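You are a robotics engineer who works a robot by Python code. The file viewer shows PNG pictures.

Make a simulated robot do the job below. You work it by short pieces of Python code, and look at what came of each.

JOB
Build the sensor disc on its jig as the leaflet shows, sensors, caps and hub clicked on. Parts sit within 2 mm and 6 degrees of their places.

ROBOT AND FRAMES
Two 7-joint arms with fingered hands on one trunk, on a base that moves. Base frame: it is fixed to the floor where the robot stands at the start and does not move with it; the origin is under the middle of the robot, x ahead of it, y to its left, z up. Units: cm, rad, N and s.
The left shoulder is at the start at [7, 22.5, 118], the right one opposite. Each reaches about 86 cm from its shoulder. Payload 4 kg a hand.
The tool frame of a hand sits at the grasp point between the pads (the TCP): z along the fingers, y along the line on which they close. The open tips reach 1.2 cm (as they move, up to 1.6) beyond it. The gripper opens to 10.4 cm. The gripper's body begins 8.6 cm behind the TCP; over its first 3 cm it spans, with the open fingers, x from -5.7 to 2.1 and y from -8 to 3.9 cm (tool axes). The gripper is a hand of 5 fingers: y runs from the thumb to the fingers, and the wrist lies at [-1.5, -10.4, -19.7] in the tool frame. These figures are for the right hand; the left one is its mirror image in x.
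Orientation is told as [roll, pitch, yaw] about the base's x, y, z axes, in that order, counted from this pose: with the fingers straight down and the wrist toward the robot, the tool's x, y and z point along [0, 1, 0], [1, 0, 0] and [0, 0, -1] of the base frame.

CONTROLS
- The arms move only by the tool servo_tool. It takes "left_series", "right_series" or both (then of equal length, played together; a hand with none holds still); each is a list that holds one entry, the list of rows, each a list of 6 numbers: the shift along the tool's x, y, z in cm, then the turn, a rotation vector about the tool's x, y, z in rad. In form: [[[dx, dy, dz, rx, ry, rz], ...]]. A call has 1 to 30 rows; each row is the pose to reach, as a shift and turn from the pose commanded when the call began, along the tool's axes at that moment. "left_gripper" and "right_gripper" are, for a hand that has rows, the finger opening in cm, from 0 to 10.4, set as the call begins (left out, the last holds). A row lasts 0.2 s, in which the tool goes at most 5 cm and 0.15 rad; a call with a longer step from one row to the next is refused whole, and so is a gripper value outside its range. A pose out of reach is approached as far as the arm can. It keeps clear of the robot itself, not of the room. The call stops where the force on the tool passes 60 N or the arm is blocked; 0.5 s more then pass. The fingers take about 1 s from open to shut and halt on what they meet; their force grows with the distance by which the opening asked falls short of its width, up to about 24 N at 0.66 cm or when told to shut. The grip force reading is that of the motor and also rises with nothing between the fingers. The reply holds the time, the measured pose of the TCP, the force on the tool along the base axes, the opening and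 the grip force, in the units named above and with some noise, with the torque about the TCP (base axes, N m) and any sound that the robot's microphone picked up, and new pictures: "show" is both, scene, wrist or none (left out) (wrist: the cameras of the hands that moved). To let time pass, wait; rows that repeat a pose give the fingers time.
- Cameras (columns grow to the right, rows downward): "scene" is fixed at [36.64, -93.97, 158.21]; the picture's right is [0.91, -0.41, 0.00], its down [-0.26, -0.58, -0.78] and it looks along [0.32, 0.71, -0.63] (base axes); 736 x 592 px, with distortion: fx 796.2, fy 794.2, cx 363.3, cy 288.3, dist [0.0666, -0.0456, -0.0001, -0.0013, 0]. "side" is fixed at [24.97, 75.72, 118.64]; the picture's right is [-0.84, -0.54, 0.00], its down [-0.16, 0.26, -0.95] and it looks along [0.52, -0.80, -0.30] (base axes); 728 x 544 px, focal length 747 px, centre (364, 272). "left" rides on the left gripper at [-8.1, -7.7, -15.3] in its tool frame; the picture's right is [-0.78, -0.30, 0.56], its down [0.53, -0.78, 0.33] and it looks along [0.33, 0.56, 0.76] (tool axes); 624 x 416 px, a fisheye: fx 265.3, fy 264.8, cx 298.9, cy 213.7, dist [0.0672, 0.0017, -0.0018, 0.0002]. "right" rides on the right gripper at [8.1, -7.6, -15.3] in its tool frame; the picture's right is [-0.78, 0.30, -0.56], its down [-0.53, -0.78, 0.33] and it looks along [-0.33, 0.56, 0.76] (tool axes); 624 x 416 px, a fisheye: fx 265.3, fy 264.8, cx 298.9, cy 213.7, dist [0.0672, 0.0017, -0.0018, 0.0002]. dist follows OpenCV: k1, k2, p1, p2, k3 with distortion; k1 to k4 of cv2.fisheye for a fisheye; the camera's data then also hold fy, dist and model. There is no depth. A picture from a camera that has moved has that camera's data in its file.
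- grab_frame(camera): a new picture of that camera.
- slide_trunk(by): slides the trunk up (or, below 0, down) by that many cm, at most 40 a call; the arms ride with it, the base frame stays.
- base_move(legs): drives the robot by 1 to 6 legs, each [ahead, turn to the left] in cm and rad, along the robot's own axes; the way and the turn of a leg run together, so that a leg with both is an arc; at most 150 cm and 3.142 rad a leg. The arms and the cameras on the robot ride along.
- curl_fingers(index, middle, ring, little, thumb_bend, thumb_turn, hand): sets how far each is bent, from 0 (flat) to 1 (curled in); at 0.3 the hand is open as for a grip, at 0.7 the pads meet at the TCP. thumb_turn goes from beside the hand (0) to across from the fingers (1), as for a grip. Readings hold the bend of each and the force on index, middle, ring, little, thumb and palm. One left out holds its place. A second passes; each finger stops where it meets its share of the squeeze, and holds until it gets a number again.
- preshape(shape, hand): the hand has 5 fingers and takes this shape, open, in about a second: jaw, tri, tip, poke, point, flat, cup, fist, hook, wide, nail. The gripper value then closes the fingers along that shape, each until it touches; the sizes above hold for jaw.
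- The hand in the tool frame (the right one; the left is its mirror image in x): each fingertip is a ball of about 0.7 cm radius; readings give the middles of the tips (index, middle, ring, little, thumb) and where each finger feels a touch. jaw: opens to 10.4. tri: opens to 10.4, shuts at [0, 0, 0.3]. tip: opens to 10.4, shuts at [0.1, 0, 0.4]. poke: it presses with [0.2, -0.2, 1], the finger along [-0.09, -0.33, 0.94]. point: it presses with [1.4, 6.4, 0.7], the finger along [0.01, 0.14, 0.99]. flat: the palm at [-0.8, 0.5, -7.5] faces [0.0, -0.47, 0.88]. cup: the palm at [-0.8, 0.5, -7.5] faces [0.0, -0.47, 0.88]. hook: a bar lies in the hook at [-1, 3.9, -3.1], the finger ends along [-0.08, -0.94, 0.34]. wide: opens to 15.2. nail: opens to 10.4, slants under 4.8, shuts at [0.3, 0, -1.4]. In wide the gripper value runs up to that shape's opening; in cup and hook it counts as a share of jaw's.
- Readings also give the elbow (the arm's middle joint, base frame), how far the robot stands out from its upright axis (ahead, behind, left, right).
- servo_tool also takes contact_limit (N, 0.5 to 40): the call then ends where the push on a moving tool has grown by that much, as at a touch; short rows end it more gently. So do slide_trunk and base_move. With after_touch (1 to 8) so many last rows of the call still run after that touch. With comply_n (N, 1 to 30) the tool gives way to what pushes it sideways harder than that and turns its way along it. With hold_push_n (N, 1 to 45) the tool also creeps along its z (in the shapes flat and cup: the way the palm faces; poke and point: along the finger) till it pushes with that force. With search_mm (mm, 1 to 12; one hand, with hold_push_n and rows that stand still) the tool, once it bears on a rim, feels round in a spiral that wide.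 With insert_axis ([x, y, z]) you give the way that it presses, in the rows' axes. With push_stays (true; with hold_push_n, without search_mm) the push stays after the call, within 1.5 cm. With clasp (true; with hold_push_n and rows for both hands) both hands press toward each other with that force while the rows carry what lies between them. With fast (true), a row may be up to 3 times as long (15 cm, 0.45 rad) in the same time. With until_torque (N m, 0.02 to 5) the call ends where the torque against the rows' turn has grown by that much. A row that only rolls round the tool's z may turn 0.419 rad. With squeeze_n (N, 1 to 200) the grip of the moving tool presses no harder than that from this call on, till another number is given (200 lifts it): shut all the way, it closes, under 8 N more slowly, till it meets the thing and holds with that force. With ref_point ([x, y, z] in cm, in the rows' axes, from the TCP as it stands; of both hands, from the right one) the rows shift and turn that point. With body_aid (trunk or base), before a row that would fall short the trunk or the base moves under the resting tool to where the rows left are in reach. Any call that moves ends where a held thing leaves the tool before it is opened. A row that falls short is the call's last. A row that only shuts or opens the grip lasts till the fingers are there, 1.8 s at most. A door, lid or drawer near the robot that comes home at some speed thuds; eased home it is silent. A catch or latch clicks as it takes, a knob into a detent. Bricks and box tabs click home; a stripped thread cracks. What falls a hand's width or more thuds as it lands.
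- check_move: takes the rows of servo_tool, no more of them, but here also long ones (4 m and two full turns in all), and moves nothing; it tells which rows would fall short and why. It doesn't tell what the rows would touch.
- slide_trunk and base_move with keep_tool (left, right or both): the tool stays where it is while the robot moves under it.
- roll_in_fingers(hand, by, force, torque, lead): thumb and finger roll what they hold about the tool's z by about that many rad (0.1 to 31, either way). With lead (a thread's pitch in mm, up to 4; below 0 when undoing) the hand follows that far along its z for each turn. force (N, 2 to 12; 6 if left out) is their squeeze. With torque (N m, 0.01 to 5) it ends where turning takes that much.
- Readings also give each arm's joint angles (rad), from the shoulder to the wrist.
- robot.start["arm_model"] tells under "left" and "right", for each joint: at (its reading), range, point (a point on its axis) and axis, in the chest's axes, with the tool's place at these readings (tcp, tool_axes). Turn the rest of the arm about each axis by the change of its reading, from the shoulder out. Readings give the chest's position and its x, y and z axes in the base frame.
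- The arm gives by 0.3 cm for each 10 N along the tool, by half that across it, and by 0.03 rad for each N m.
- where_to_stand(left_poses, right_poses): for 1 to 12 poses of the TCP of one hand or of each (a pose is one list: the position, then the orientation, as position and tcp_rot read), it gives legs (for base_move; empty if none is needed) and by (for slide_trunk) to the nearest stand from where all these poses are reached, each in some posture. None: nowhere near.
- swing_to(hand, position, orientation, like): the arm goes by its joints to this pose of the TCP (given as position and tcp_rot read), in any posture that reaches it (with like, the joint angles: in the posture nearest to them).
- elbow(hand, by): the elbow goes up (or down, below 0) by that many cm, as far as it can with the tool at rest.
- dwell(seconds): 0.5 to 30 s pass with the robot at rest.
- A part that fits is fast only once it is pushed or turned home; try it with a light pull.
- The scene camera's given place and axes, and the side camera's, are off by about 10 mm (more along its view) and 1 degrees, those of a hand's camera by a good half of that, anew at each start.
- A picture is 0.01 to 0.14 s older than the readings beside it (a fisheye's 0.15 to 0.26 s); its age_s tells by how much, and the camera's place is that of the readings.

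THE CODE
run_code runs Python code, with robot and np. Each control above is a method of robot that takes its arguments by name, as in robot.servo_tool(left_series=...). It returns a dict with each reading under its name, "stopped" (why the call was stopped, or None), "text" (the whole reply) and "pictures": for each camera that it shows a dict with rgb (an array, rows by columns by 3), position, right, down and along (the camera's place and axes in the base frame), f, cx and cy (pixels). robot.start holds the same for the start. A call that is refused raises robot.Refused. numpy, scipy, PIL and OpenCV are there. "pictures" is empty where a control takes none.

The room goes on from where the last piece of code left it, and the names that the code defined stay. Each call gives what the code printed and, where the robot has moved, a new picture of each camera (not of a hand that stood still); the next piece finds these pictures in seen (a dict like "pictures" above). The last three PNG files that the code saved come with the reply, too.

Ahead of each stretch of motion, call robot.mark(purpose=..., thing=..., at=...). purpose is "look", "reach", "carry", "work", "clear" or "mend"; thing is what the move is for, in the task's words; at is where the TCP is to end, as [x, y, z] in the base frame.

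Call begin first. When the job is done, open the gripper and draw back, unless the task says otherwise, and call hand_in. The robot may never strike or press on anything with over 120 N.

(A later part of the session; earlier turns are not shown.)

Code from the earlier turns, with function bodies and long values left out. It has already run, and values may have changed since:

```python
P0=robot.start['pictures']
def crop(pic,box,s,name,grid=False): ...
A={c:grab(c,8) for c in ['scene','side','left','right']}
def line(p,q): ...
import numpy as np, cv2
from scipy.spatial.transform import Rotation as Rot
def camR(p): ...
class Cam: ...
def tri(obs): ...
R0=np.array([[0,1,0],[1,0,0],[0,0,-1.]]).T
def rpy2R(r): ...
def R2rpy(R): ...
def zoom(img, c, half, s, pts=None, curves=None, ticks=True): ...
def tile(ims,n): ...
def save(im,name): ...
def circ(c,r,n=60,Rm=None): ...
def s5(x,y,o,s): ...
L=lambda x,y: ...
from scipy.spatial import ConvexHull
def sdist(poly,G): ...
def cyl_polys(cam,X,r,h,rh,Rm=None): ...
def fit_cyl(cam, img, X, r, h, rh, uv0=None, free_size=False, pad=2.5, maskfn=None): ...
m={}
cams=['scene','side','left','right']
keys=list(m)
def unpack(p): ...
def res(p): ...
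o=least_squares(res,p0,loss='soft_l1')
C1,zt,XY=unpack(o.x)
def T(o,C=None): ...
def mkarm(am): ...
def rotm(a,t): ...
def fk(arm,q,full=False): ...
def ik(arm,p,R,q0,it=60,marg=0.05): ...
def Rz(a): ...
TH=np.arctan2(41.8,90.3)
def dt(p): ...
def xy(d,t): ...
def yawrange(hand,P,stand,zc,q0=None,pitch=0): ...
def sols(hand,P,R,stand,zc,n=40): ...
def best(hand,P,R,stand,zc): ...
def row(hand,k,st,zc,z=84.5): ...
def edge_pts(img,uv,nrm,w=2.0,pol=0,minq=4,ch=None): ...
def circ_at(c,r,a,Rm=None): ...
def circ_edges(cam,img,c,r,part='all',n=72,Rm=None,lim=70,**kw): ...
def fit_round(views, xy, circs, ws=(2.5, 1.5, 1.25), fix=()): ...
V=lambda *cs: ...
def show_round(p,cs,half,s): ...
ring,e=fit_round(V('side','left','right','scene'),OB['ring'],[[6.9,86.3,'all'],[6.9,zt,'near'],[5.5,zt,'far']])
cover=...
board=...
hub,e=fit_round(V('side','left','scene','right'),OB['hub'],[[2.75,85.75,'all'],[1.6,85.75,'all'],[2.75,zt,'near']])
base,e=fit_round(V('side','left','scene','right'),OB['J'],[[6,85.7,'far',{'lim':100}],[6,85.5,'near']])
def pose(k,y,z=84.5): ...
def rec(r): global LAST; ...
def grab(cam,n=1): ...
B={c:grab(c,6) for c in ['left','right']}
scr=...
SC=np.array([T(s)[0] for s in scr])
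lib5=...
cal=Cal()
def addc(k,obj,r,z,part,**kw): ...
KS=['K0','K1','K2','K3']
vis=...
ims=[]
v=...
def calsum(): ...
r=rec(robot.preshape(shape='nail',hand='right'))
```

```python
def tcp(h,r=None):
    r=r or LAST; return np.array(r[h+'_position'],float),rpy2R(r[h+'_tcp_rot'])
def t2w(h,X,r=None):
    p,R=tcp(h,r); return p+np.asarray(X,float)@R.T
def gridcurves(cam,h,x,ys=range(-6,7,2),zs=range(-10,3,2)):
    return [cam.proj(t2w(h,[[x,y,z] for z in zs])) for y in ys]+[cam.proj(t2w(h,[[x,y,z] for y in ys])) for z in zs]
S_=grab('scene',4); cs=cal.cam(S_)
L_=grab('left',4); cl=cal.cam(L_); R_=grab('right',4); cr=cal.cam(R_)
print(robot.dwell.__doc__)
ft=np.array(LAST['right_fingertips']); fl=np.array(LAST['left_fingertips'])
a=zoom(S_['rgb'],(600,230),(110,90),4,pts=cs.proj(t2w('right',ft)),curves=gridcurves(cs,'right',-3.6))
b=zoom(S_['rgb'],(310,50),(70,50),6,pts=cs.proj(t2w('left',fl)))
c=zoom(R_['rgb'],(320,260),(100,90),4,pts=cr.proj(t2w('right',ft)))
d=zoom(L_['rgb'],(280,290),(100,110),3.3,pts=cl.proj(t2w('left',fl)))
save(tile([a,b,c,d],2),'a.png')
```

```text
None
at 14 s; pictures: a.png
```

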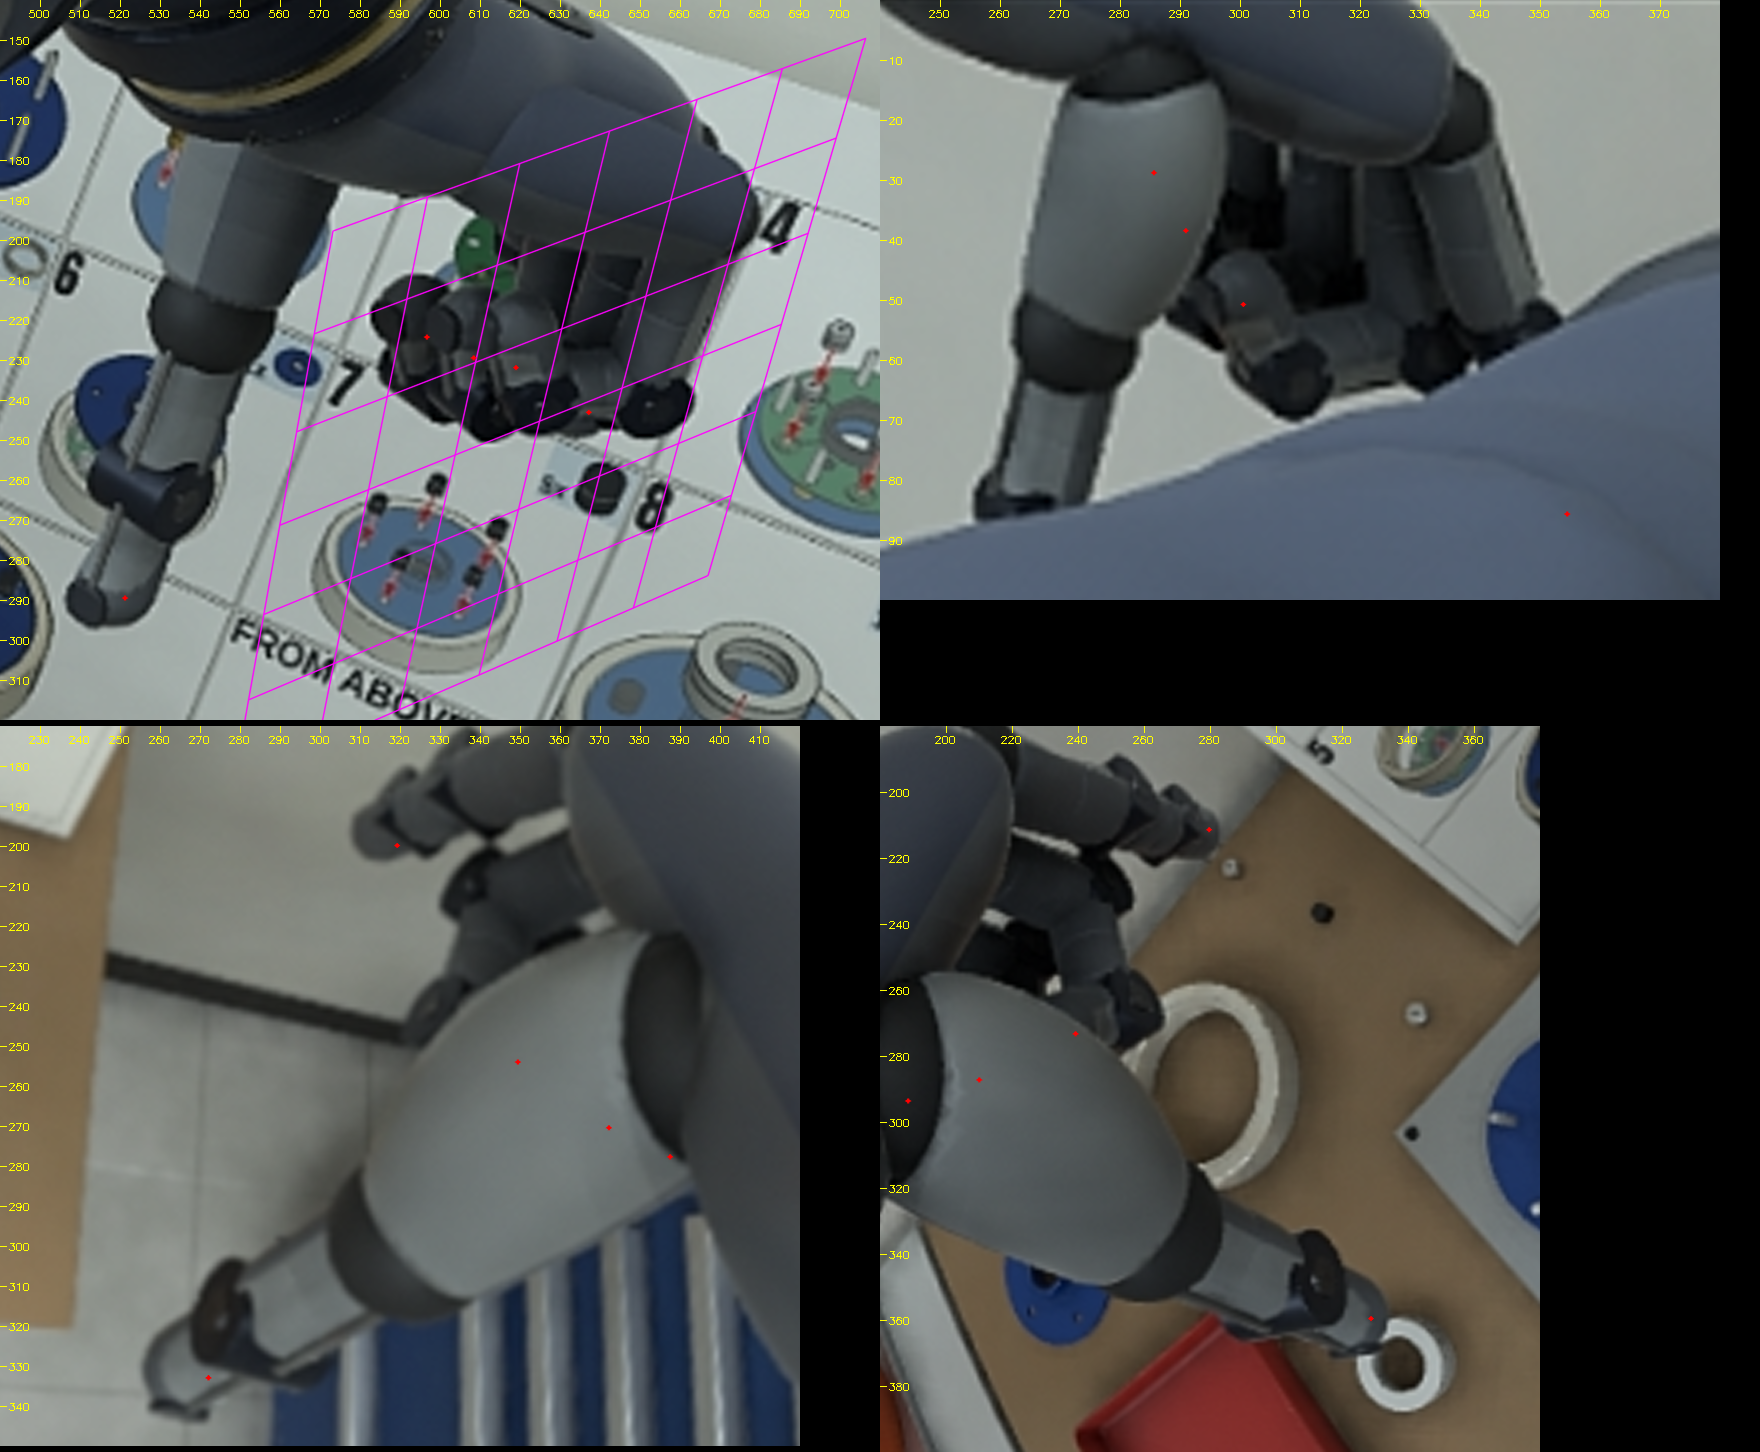

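```python
lib6=r'''
def Ryaw(deg,roll=0,pitch=0):
    # tool pointing down, tool y at deg from the table normal; roll about tool y, pitch about tool x
    return Rz(TH+np.radians(deg))@R0@Rot.from_rotvec([0,np.radians(roll),0]).as_matrix()@Rot.from_rotvec([np.radians(pitch),0,0]).as_matrix()
def curve(P,rad=4.0):
    P=[np.array(p,float) for p in P]; out=[P[0]]
    for i in range(1,len(P)-1):
        a=P[i-1]-P[i]; b=P[i+1]-P[i]; la=np.linalg.norm(a); lb=np.linalg.norm(b)
        if la<1e-6 or lb<1e-6: continue
        A_=P[i]+a/la*min(rad,la*(0.5 if i>1 else 0.7)); B_=P[i]+b/lb*min(rad,lb*(0.5 if i<len(P)-2 else 0.7))
        for t in np.linspace(0,1,12): out.append((1-t)**2*A_+2*t*(1-t)*P[i]+t*t*B_)
    out.append(P[-1]); out=np.array(out); s=np.r_[0,np.cumsum(np.linalg.norm(np.diff(out,axis=0),axis=1))]
    return out,s
def plan(h,pts,R1=None,step=3.5,rstep=0.12,rad=4.0,rwin=(0,1),nmin=2,n=None,hold=0):
    p0,Rc=tcp(h); R1=Rc if R1 is None else R1
    C,s=curve([p0]+list(pts),rad); rv=Rot.from_matrix(Rc.T@R1).as_rotvec()
    for N in ([n] if n else range(nmin,31-hold)):
        u=np.arange(1,N+1)/N; u=0.5*u+0.5*(0.5-0.5*np.cos(np.pi*u))
        Pp=np.stack([np.interp(u*s[-1],s,C[:,j]) for j in range(3)],1)
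        f=np.clip((u-rwin[0])/(rwin[1]-rwin[0]),0,1)
        rows=np.c_[(Pp-p0)@Rc,f[:,None]*rv]
        d=np.diff(np.vstack([np.zeros(6),rows]),axis=0)
        if np.linalg.norm(d[:,:3],axis=1).max()<=step and np.linalg.norm(d[:,3:],axis=1).max()<=rstep: break
    rows=rows.round(4).tolist()
    return rows+[rows[-1]]*hold
def st(h,r=None):
    r=r or LAST; p,R=tcp(h,r); e=np.array(r[h+'_tcp_rot']); f=np.array(r[h+'_fingertips'])
    print(h,'t=%.1f'%r['time'],'stop:',r['stopped'],'p',p,'rp',e[:2],'yaw %.2f'%np.degrees(e[2]-TH),'F',r[h+'_force'],'open',r[h+'_opening'],'gf',r[h+'_grasp_force'],'ff',r[h+'_finger forces'],'tips',f[0],f[4],'q',r[h+'_joint angles'])
    known=('time','left_','right_','trunk','robot x','stands','chest')
    ex=[l for l in r['text'].split('\n') if not l.startswith(known) or 'touch' in l]
    if ex: print('   >>',ex)
def servo(h,rows,grip=None,**kw):
    a={h+'_series':[rows]}
    if grip is not None: a[h+'_gripper']=float(grip)
    r=rec(robot.servo_tool(**a,**kw)); st(h,r); return r
def check(h,rows):
    r=robot.check_move(**{h+'_series':[rows]}); return r['text']
def mark(purpose,thing,at): robot.mark(purpose=purpose,thing=thing,at=[round(float(x),2) for x in at])
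'''
open('lib6.py','w').write(lib6); exec(lib6)
ZT=cal.P['zt'][0]
rowsL=plan('left',[np.r_[cal.P['Y5'],ZT+8]],Ryaw(-105),step=4,rstep=0.13); print(len(rowsL),check('left',rowsL))
STAND=(*dt(np.array([18.66,-26.61])),0.088)
for k,y in [('Y3',54),('Y1',54),('Y1',20)]:
    print(k,y,[(round(a[0],2),a[1].round(2),a[2].round(0)) for a in sols('right',np.r_[cal.P[k],ZT+8],Ryaw(y),STAND,126,n=30)[:12:3]])
rowsR=plan('right',[np.r_[cal.P['Y3'],ZT+8]],Ryaw(54),step=4,rstep=0.13); print(len(rowsR),check('right',rowsR))
```

```text
15 every row is in reach
left fingertips at the last pose, as now bent (base frame): [[43.1, 0.1, 91.6], [42.9, 6.2, 96.6], [44.4, 6.7, 97.4], [45.6, 7.0, 98.1], [41.1, 11.5, 91.7]]
Y3 54 [(np.float64(0.65), array([ 1.26,  0.76, -1.63,  1.86,  1.4 , -0.74, -0.21]), array([ 31., -44.,  -8.])), (np.float64(0.2), array([ 0.33, -0.01, -0.17,  1.86,  0.64, -1.81, -0.84]), array([ 19., -22., -31.])), (np.float64(0.1), array([ 1.14,  0.75, -1.47,  1.86, -1.79,  0.84,  2.9 ]), array([ 30., -44., -11.])), (np.float64(0.02), array([ 1.92,  0.43, -2.55,  1.86, -0.73,  0.09,  2.38]), array([ 36., -35.,   9.]))]
Y1 54 [(np.float64(0.93), array([ 1.22,  0.53, -1.47,  1.43,  1.58, -0.86, -0.51]), array([ 35., -37., -10.])), (np.float64(0.6), array([ 0.72,  0.25, -0.6 ,  1.43,  1.  , -1.41, -0.68]), array([ 30., -29., -23.])), (np.float64(0.41), array([ 1.64,  0.43, -2.16,  1.43,  2.21, -0.47, -0.72]), array([ 38., -35.,   1.])), (np.float64(0.03), array([ 0.6 , -0.38,  0.21,  1.43,  0.2 , -1.8 , -1.23]), array([ 26., -11., -24.]))]
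Y1 20 [(np.float64(0.86), array([ 1.34,  0.56, -1.7 ,  1.66,  0.97, -0.78,  0.64]), array([ 35., -38.,  -7.])), (np.float64(0.72), array([ 0.67,  0.33, -0.74,  1.66,  0.64, -1.29,  0.09]), array([ 28., -32., -24.])), (np.float64(0.02), array([ 1.9 ,  0.23, -2.55,  1.66, -2.38,  0.24, -1.63]), array([ 38., -29.,   9.])), (np.float64(0.02), array([ 1.9 ,  0.23, -2.55,  1.66, -2.38,  0.24, -1.63]), array([ 38., -29.,   9.]))]
13 right hand would fall short: row 12, 13 (row 12: joint 1, 2 at its end (1 is at the shoulder); short by 2.5 cm and 0.07 rad; another posture of the arm reaches the last pose; with body_aid the robot looks for a place from which the rows are in reach)
right fingertips at the last pose, as now bent (base frame): [[67.1, -23.1, 91.8], [66.8, -29.3, 96.7], [68.3, -29.9, 97.5], [69.4, -30.4, 98.1], [64.8, -34.7, 91.8]]
at 18 s; pictures: scene, side
```

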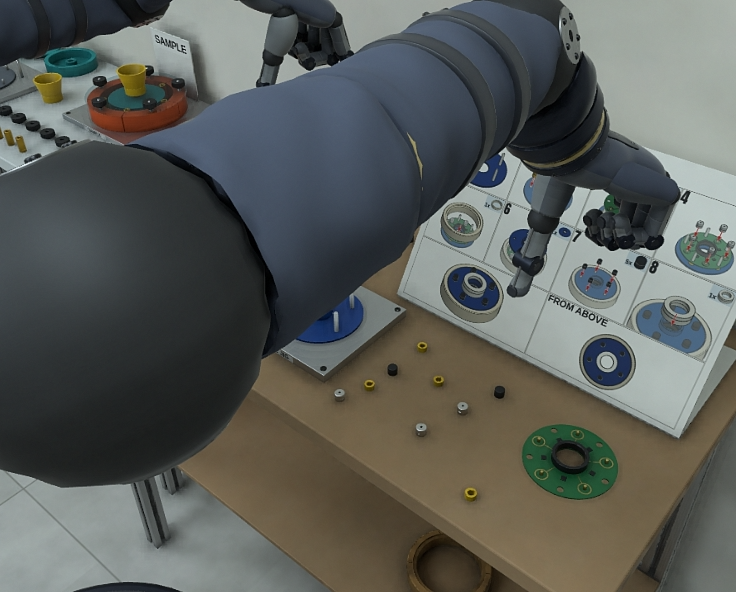

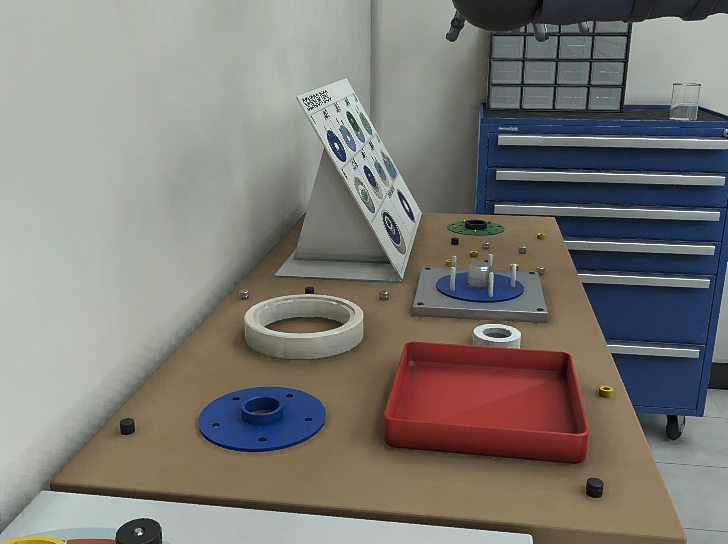

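```python
mark('reach','spacer',np.r_[cal.P['Y5'],ZT+8])
r=servo('left',rowsL,grip=2.3)
print(r['text'])
```

```text
left t=21.8 stop: None p [42.2  5.6 91.9] rp [ 0.001 -0.005] yaw -104.88 F [-0.1, 0.1, 0.5] open 2.37 gf 0.1 ff [0.0, 0.0, 0.0, 0.1, 0.1, 0.0] tips [-0.16  1.84 -1.35] [-0.18 -1.9  -1.48] q [0.703, 1.719, -1.346, 2.279, 1.972, -0.686, -1.328]
   >> ["left joints allow a turn about the tool's z of: [3.142, -0.349]"]
time: 21.8
left_position: [42.2, 5.6, 91.9]
left_tcp_rot: [0.001, -0.005, -1.397]
left_force: [-0.1, 0.1, 0.5]
left_wrist_torque: [0.03, -0.02, 0.01]
left_opening: 2.37
left_grasp_force: 0.1
left_shape: nail
left_bend: [0.72, 0.93, 0.95, 0.96, 0.5, 1.0]
left_finger forces: [0.0, 0.0, 0.0, 0.1, 0.1, 0.0]
left_fingertips: [[-0.16, 1.84, -1.35], [0.94, -0.43, -4.67], [2.55, -0.73, -5.54], [3.62, -0.84, -6.13], [-0.18, -1.9, -1.48]]
left_joint angles: [0.703, 1.719, -1.346, 2.279, 1.972, -0.686, -1.328]
left_elbow: [18.84, 29.14, 128.74]
right_position: [72.43, -55.26, 119.51]
right_tcp_rot: [0.001, 0.0, 0.09]
right_force: [-0.1, -0.5, 0.3]
right_wrist_torque: [0.03, -0.03, 0.02]
right_opening: 9.81
right_grasp_force: 0.1
right_shape: nail
right_bend: [0.31, 0.93, 0.95, 0.96, 0.3, 0.97]
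right_finger forces: [0.0, 0.0, 0.1, 0.1, 0.1, 0.1]
right_fingertips: [[-0.03, 5.85, 0.14], [-0.87, -0.39, -4.62], [-2.44, -0.66, -5.53], [-3.61, -0.91, -6.16], [0.05, -5.92, 0.2]]
right_joint angles: [-0.286, 2.126, 0.414, 1.986, 1.663, -0.909, 0.747]
right_elbow: [36.75, -75.18, 142.84]
left joints allow a turn about the tool's z of: [3.142, -0.349]
trunk travel left (down, up): [-75.5, 18.5]
robot x, y, heading: [18.65, -26.61, 0.088]
stands out: [57.9, 27.0, 62.2, 58.2]
chest position: [18.49, -26.49, 125.8]
chest axes: [[0.9961, 0.0881, -0.0001], [-0.0881, 0.9961, -0.0002], [0.0001, 0.0002, 1.0]]
at 22 s; pictures: scene, left, side
```

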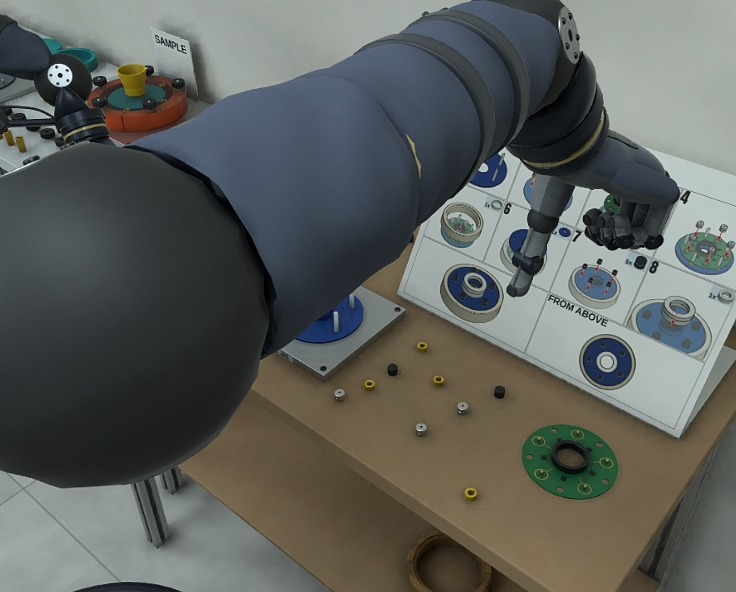

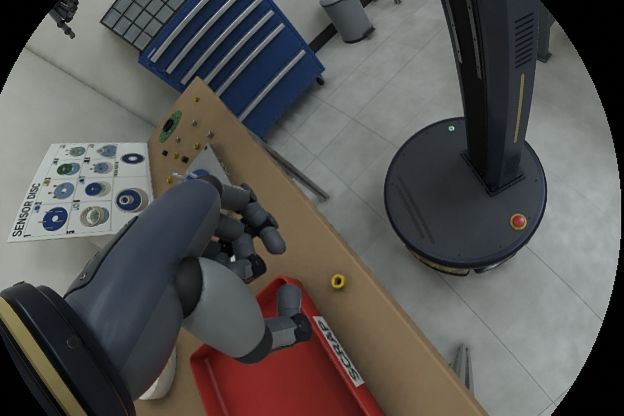

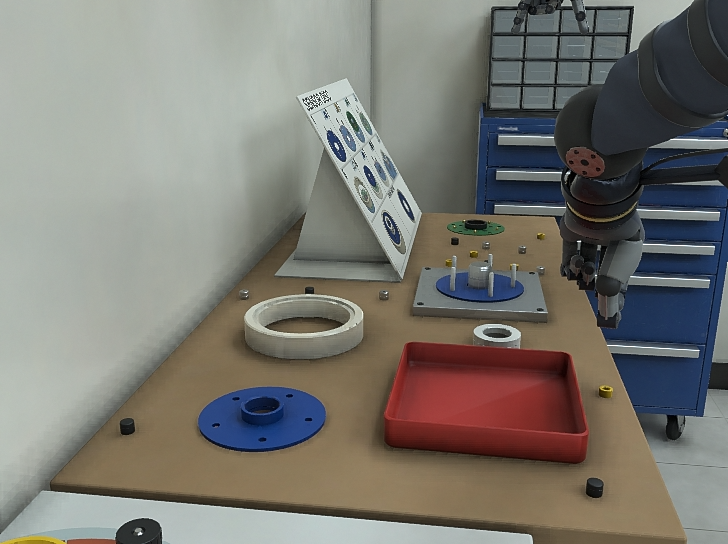

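```python
S_=grab('side',4); cs=cal.cam(S_); L_=grab('left',4); cl=cal.cam(L_)
fl=np.array(LAST['left_fingertips'])
def sph(cam,X,r):
    d=X-cam.t; d/=np.linalg.norm(d); a=np.cross(d,[0.3,0.2,1]); a/=np.linalg.norm(a); return cam.proj(circ(X,r,30,np.array([a,np.cross(d,a),d]).T))
a=zoom(S_['rgb'],(598,285),(45,55),9,curves=[sph(cs,x,0.7) for x in t2w('left',fl)])
b=zoom(L_['rgb'],(290,270),(65,80),6,curves=[sph(cl,x,0.7) for x in t2w('left',fl[[0,4]])],pts=[cl.proj(cal.mid('Y5'))])
save(tile([a,b],2),'a.png')
```

```text
at 25 s; pictures: a.png
```

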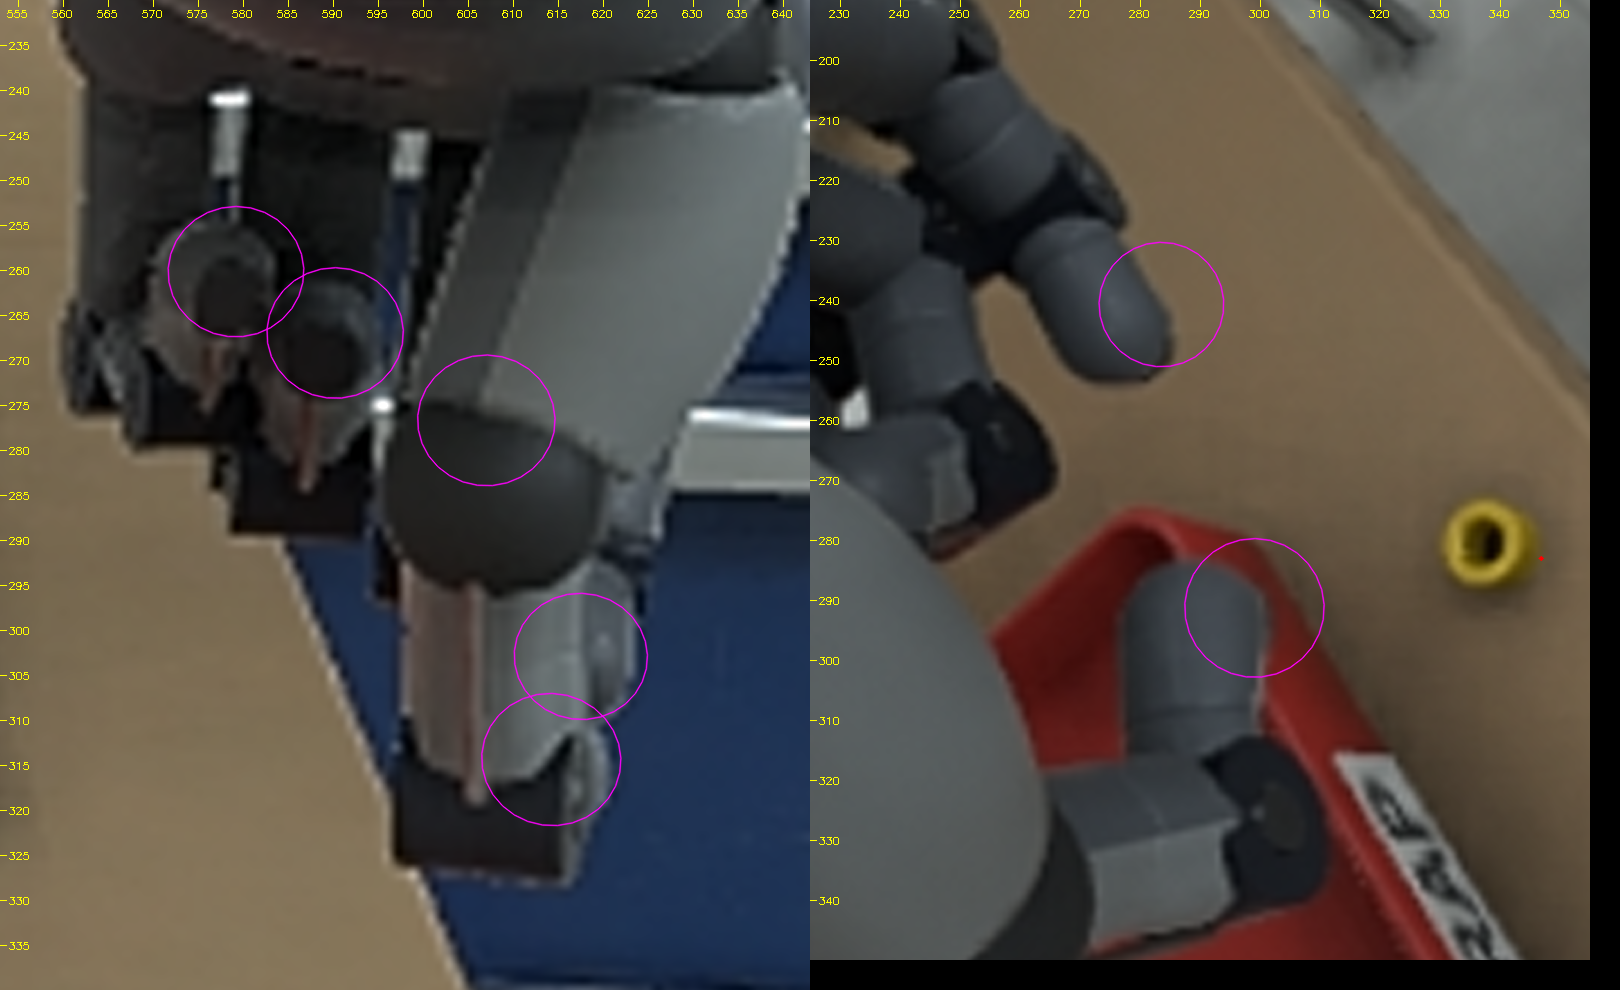

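```python
v=cal.addview(L_); cal.measure(v,['Y5'],uv0={'Y5':(338.5,281.3)}); cal.solve(); cal.report(v); calsum()
cl=cal.cam(L_)
a=zoom(L_['rgb'],(190,140),(50,60),8,pts=[cl.proj(cal.mid(k)) for k in keys+KS])
b=zoom(L_['rgb'],(290,270),(65,80),6,curves=[sph(cl,x,0.7) for x in t2w('left',fl[[0,4]])],pts=[cl.proj(cal.mid('Y5'))])
save(tile([a,b],2),'a.png'); print({k:cl.proj(cal.mid(k)).round(1) for k in keys})
```

```text
6 left [ 0.     0.     0.    -0.007  0.005 -0.004] Y5(0.0,0.0) 
cam_scene [ 0.007 -0.003  0.015  0.238  0.927  0.167] [0.001 0.001 0.001 0.171 0.224 0.233]
cam_side [-0.003 -0.003 -0.002 -0.523 -0.578  0.246] [0.    0.001 0.001 0.113 0.257 0.144]
cam_left [ 0.002  0.004 -0.004  0.502 -0.836  0.511] [0.001 0.001 0.001 0.155 0.103 0.207]
cam_right [ 0.001  0.008 -0.008  0.416  0.587 -0.761] [0.002 0.002 0.001 0.171 0.118 0.214]
zt [83.928] [0.272]
J [ 65.404 -14.978] [0.056 0.064]
bF [5.997 1.703] [0.015 0.019]
gF [5.352 0.108] [0.015 0.022]
{'Y1': array([168.7, 179.3]), 'Y2': array([175.1, 154.9]), 'Y3': array([196.3, 145.3]), 'Y4': array([196.2,  98.3]), 'Y5': array([338.8, 280.7]), 'S1': array([208.9, 133.7]), 'S2': array([192.9, 122.1]), 'S3': array([176.8, 138.7]), 'S4': array([157.2, 262.2]), 'S5': array([120.1, 327.7]), 'C1': array([183.9, 158.6]), 'C2': array([163.8, 152.1]), 'C3': array([133.9, 295.1]), 'C4': array([168.2, 514.4]), 'C5': array([425.2, 471.3])}
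at 25 s; pictures: a.png
```

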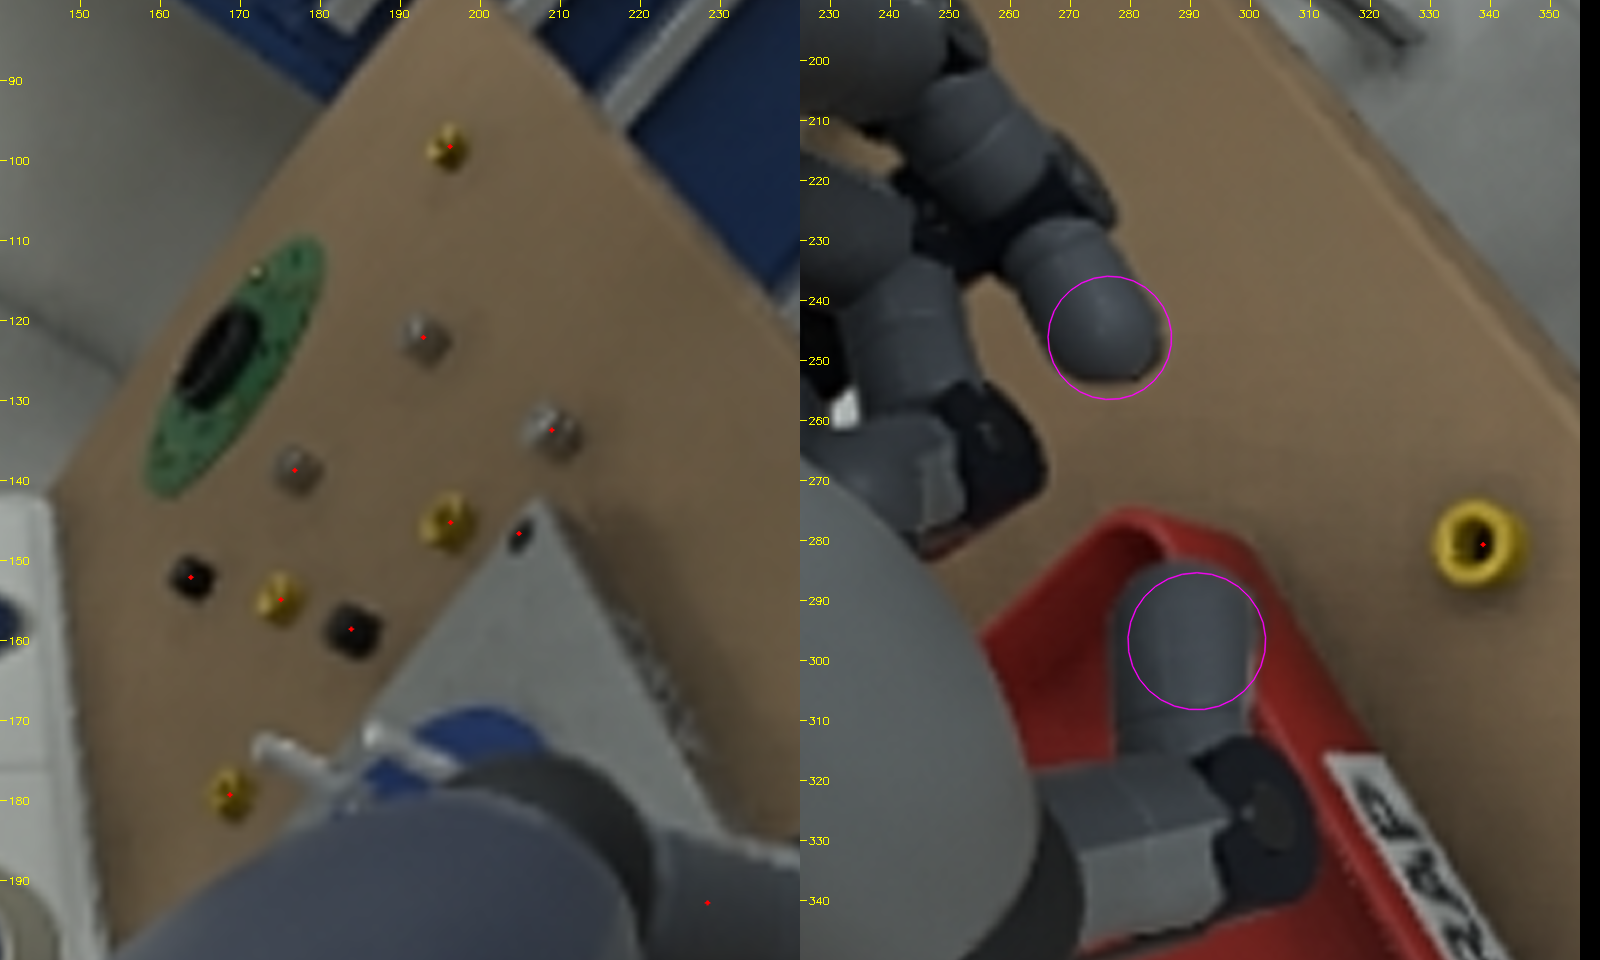

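```python
cal.measure(v,['Y1','Y2','Y3','Y4','S1','S2','S3','C1','C2','K1']); cal.solve(); cal.report(v); calsum()
cl=cal.cam(L_); cs=cal.cam(S_)
def w2t(h,X,r=None):
    p,R=tcp(h,r); return (np.asarray(X,float)-p)@R
def onx(cam,h,uv,x):
    o_=w2t(h,cam.t); d=cam.ray(np.array(uv,float))@tcp(h)[1]; return o_+d*(x-o_[0])/d[0]
for n,uv,x in [('thumbIP',(303,326.5),-0.95),('idxDIP',(272.5,219),-1.0),('idxPIP',(251.5,192),-1.2),('midDIP',(256.5,262),0.2),('midPIP',(243,227),0.2),('thumbMCP',(255,338),-0.2)]: print(n,onx(cl,'left',uv,x))
for n,uv,x in [('thumbIP',(607,319.5),0),('midDIP bottom',(600,297),1.0),('ringDIP bottom',(586,289.5),2.7),('littleDIP bottom',(574,279.5),3.9)]:
    o_=w2t('left',cs.t); d=cs.ray(np.array(uv,float))@tcp('left')[1]; print(n,[(o_+d*(y-o_[1])/d[1]).round(2) for y in ([-3.7] if x==0 else [0.5])])
Y=np.r_[cal.P['Y3'],ZT+8]
mark('reach','spacer',Y)
r=rec(robot.swing_to(hand='right',position=Y.tolist(),orientation=[0,0,float(TH+np.radians(54))],like=[1.26,0.76,-1.63,1.86,1.4,-0.74,-0.21])); st('right')
```

```text
6 left [-0.001 -0.    -0.    -0.008  0.005  0.008] Y5(0.0,0.0) Y1(-0.1,0.1) Y2(0.1,0.2) Y3(0.0,0.1) Y4(0.3,-0.0) S1(-0.2,-0.2) S2(-0.3,-0.1) S3(-0.3,-0.2) C1(0.0,-0.1) C2(0.1,0.1) K1(0.1,0.0) 
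cam_scene [ 0.006 -0.003  0.015  0.281  0.949  0.075] [0.001 0.001 0.001 0.168 0.223 0.225]
cam_side [-0.003 -0.004 -0.002 -0.515 -0.569  0.183] [0.    0.001 0.001 0.113 0.257 0.137]
cam_left [ 0.002  0.003 -0.004  0.534 -0.838  0.484] [0.001 0.001 0.001 0.153 0.102 0.206]
cam_right [ 0.001  0.008 -0.008  0.454  0.609 -0.747] [0.002 0.002 0.001 0.168 0.117 0.214]
zt [83.897] [0.271]
J [ 65.424 -15.004] [0.053 0.061]
bF [6.002 1.706] [0.015 0.019]
gF [5.357 0.108] [0.015 0.022]
thumbIP [-0.95  -4.106 -2.435]
idxDIP [-1.     3.299 -2.209]
idxPIP [-1.2    4.596 -4.143]
midDIP [ 0.2    0.316 -3.461]
midPIP [ 0.2    2.724 -3.99 ]
thumbMCP [-0.2   -4.418 -5.55 ]
thumbIP [array([ 0.25, -3.7 , -1.75])]
midDIP bottom [array([ 1.4 ,  0.5 , -2.39])]
ringDIP bottom [array([ 2.78,  0.5 , -2.98])]
littleDIP bottom [array([ 4.01,  0.5 , -3.86])]
right t=28.8 stop: None p [ 66.21 -29.71  91.97] rp [ 0.001 -0.003] yaw 53.94 F [-0.3, 0.3, -0.6] open 9.81 gf 0.1 ff [0.1, 0.0, 0.0, 0.0, 0.0, 0.0] tips [-0.03  5.85  0.14] [ 0.05 -5.92  0.2 ] q [1.22, 0.778, -1.576, 1.861, 1.41, -0.768, -0.253]
at 29 s; pictures: scene, right, side
```

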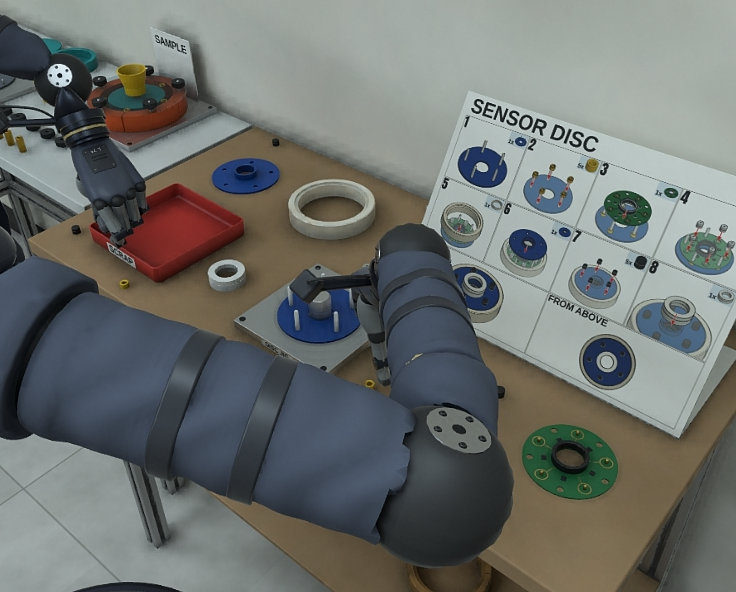

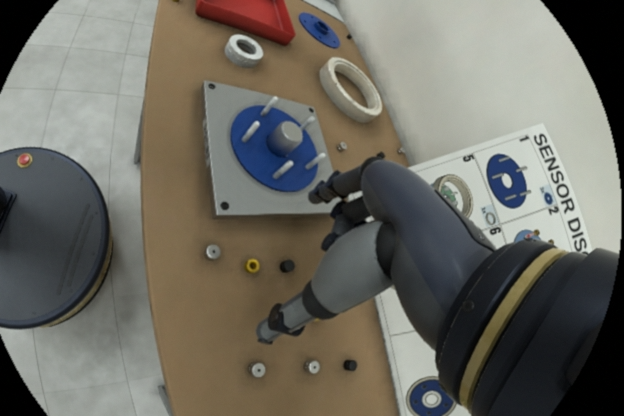

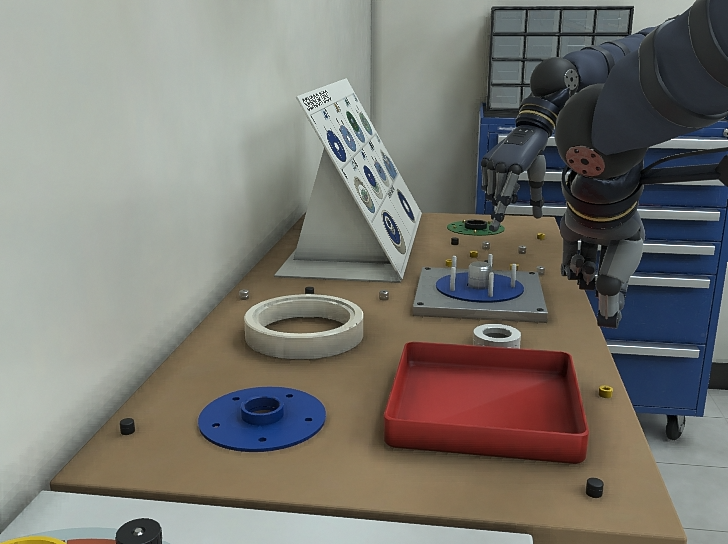

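```python
R_=grab('right',4); v=cal.addview(R_)
cal.measure(v,['Y3','C1','S1','S2','S3','C2','K1'],uv0={'Y3':(253,265.5),'C1':(287,266),'S1':(213,252),'S2':(258,369),'S3':(313,367),'C2':(350,365),'K1':(225,205.5)})
cal.solve(); cal.measure(v,['K0','S4','Y5'],['bF','bN','hT','hI','rT'],w=2); cal.solve(); cal.report(v); calsum()
cr=cal.cam(R_); ft=np.array(LAST['right_fingertips'])
PANG=np.radians([-155,-83,-11,61,133])
def pinxy(i): return cal.P['J']+4.5*np.array([np.cos(PANG[i]),np.sin(PANG[i])])
def cylcurves(cam,X,r,h,Rm=None):
    t,b,_=cyl_polys(cam,np.asarray(X,float),r,h,0,Rm); al=np.vstack([t,b]); hv=ConvexHull(al).vertices
    return [al[np.r_[hv,hv[0]]],np.vstack([t,t[:1]])]
ZB=cal.P['zt'][0]+1.70
cv=sum([cylcurves(cr,np.r_[pinxy(i),ZB],0.28,3.3) for i in range(5)],[])+cylcurves(cr,np.r_[cal.P['J'],ZB],1.55,3.05)
a=zoom(R_['rgb'],(280,148),(60,60),8,curves=cv)
b=zoom(R_['rgb'],(290,270),(65,90),5.3,curves=[sph(cr,x,0.7) for x in t2w('right',ft[[0,4]])],pts=[cr.proj(cal.mid('Y3'))])
save(tile([a,b],2),'a.png')
```

```text
7 right [-0.    -0.001 -0.001  0.007 -0.028 -0.038] Y3(-0.1,0.1) C1(-0.0,-0.0) S1(0.1,0.1) S2(-0.1,-0.3) S3(-0.1,-0.1) C2(0.1,-0.2) K1(-0.1,0.1) K0(-0.1,-0.1) S4(0.3,-0.0) bF:0.17 bN:0.10 hT:0.12 hI:0.14 rT:0.20
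cam_scene [ 0.007 -0.001  0.016 -0.144  0.771  0.355] [0.001 0.001 0.001 0.11  0.214 0.192]
cam_side [-0.003 -0.001 -0.001 -0.629 -0.75   0.366] [0.    0.001 0.001 0.096 0.253 0.128]
cam_left [ 0.003  0.003 -0.002  0.437 -0.754  0.426] [0.001 0.001 0.001 0.15  0.098 0.203]
cam_right [ 0.     0.011 -0.005  0.175  0.667 -0.947] [0.001 0.001 0.001 0.151 0.099 0.204]
zt [84.134] [0.265]
J [ 65.278 -14.89 ] [0.03  0.032]
bF [5.977 1.695] [0.012 0.018]
gF [5.335 0.107] [0.014 0.022]
at 31 s; pictures: a.png
```

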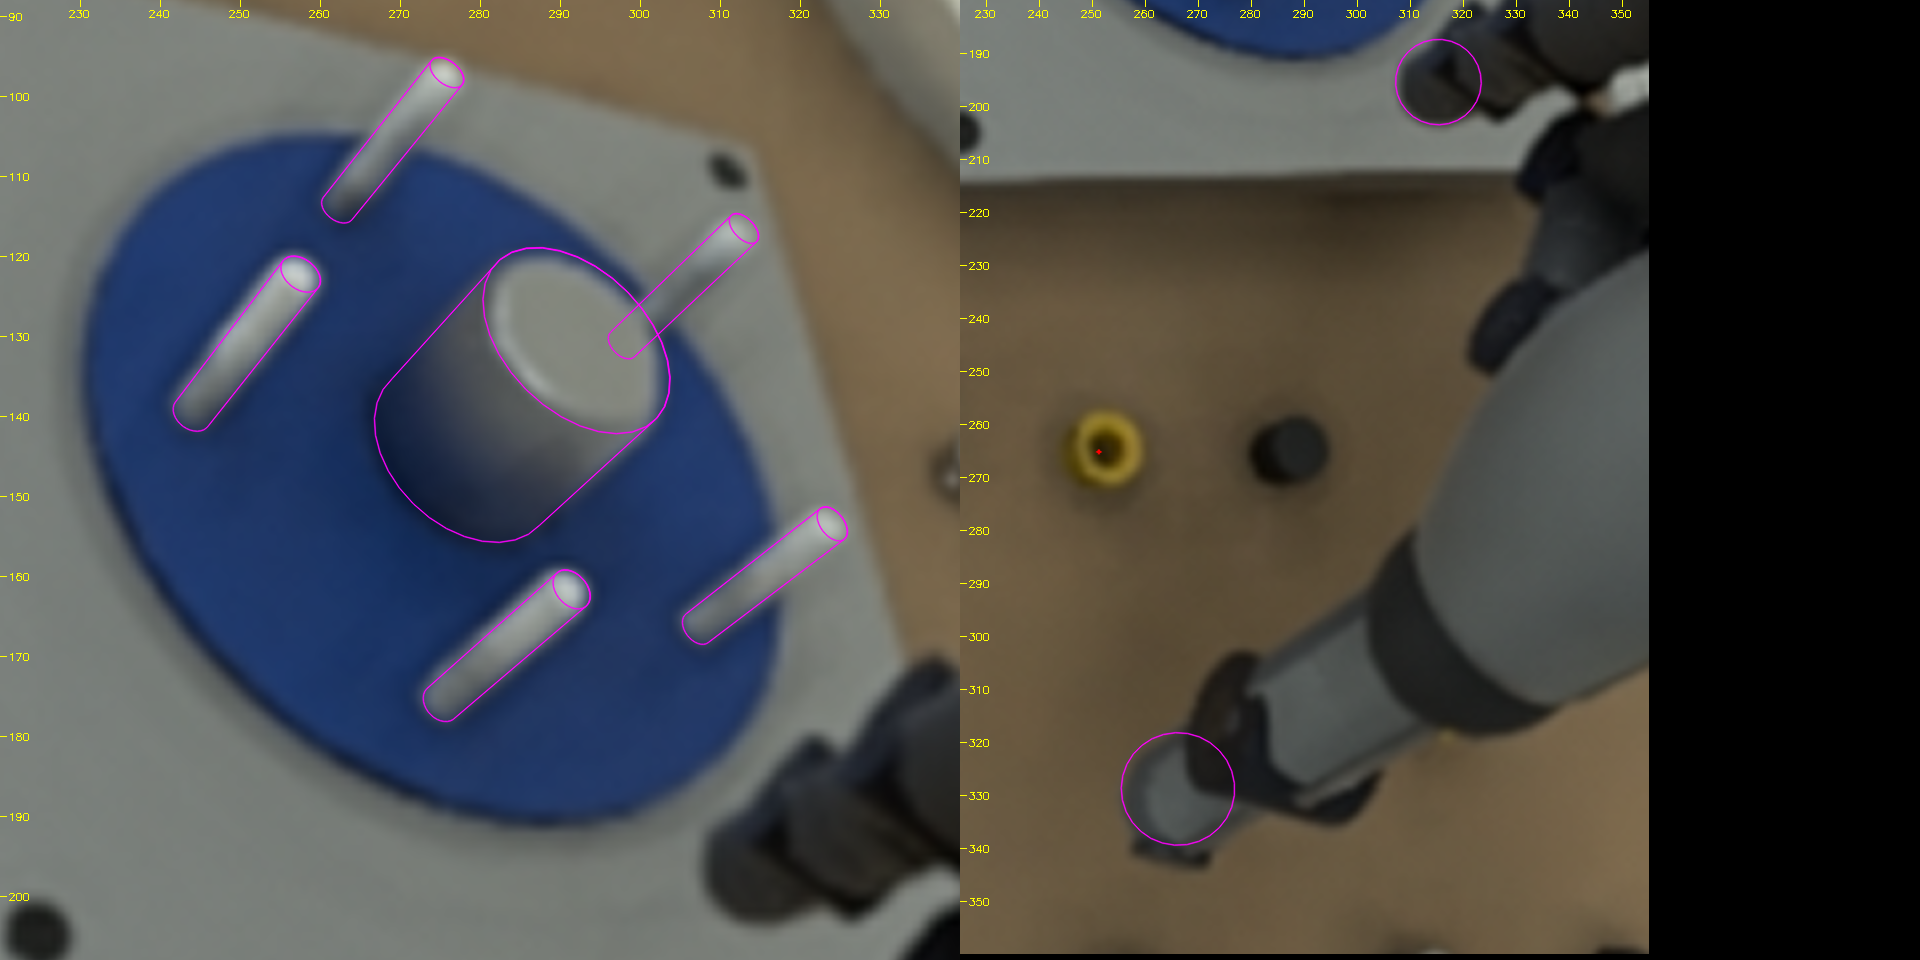

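```python
for i in (2,3): cal.S['v%d'%i]=np.array([.0015,.0015,.004,.3,.3,.05])
cal.solve(); calsum()
for i in range(2,8): print(i,cal.P['v%d'%i].round(4))
print(cal.P['Y3'],cal.P['Y5'])
```

```text
cam_scene [ 0.006  0.001  0.018 -0.297  0.725  0.417] [0.001 0.001 0.001 0.124 0.214 0.195]
cam_side [-0.003  0.001 -0.    -0.924 -0.745  0.5  ] [0.    0.001 0.001 0.121 0.254 0.139]
cam_left [ 0.006  0.004 -0.001  0.366 -0.577  0.469] [0.001 0.001 0.001 0.152 0.11  0.206]
cam_right [-0.002  0.011 -0.003  0.193  0.646 -0.904] [0.001 0.001 0.001 0.152 0.104 0.205]
zt [84.117] [0.265]
J [ 65.353 -14.869] [0.036 0.038]
bF [5.973 1.697] [0.013 0.018]
gF [5.337 0.111] [0.014 0.021]
2 [-0.001  0.     0.001  0.264 -0.088 -0.006]
3 [0.    0.001 0.001 0.085 0.12  0.019]
4 [ 0.     0.001 -0.    -0.006  0.007 -0.017]
5 [ 0.001 -0.     0.001 -0.001  0.008  0.026]
6 [-0.001 -0.    -0.    -0.009 -0.007  0.018]
7 [ 0.    -0.001 -0.001  0.01  -0.007 -0.032]
[ 66.02  -29.358] [42.389  5.103]
at 31 s; pictures: none, as the robot has not moved
```

```python
ZT=cal.P['zt'][0]
R1=Ryaw(54); PIN_R=np.array([0.23,-0.02,0])
tg=np.r_[cal.P['Y3'],ZT-0.05]-R1@PIN_R
mark('reach','spacer',tg)
r=servo('right',plan('right',[tg+[0,0,4],tg],R1,step=1.6),grip=2.3)
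def look(h,X,cams=('side',),half=(55,55),s=7,n=3,curves3=None,name='a.png',tips=True):
    ims=[];out={}
    for c in (h,)+tuple(cams):
        p=grab(c,n); cc=cal.cam(p); out[c]=p; k=1 if c in('left','right') else 2
        cv=[sph(cc,x,0.7) for x in t2w(h,np.array(LAST[h+'_fingertips'])[[0,4]])] if tips else []
        if curves3: cv+=curves3(cc)
        ims.append(zoom(p['rgb'],cc.proj(X),(half[0]/k,half[1]/k),s*k,curves=cv))
    save(tile(ims,2),name); return out
o_=look('right',cal.mid('Y3'),curves3=lambda c:cylcurves(c,cal.bottom('Y3'),.65,.72))
```

```text
right t=33.3 stop: None p [ 66.2  -29.27  84.  ] rp [ 0.001 -0.003] yaw 53.94 F [0.2, -0.2, -0.6] open 2.46 gf 0.1 ff [0.0, 0.0, 0.1, 0.0, 0.0, 0.1] tips [ 0.19  1.81 -1.37] [ 0.19 -2.12 -1.47] q [1.079, 0.709, -1.613, 1.712, 1.347, -0.649, -0.337]
   >> ["right joints allow a turn about the tool's z of: [2.094, -2.793]"]
at 33 s; pictures: scene, right, side, a.png
```

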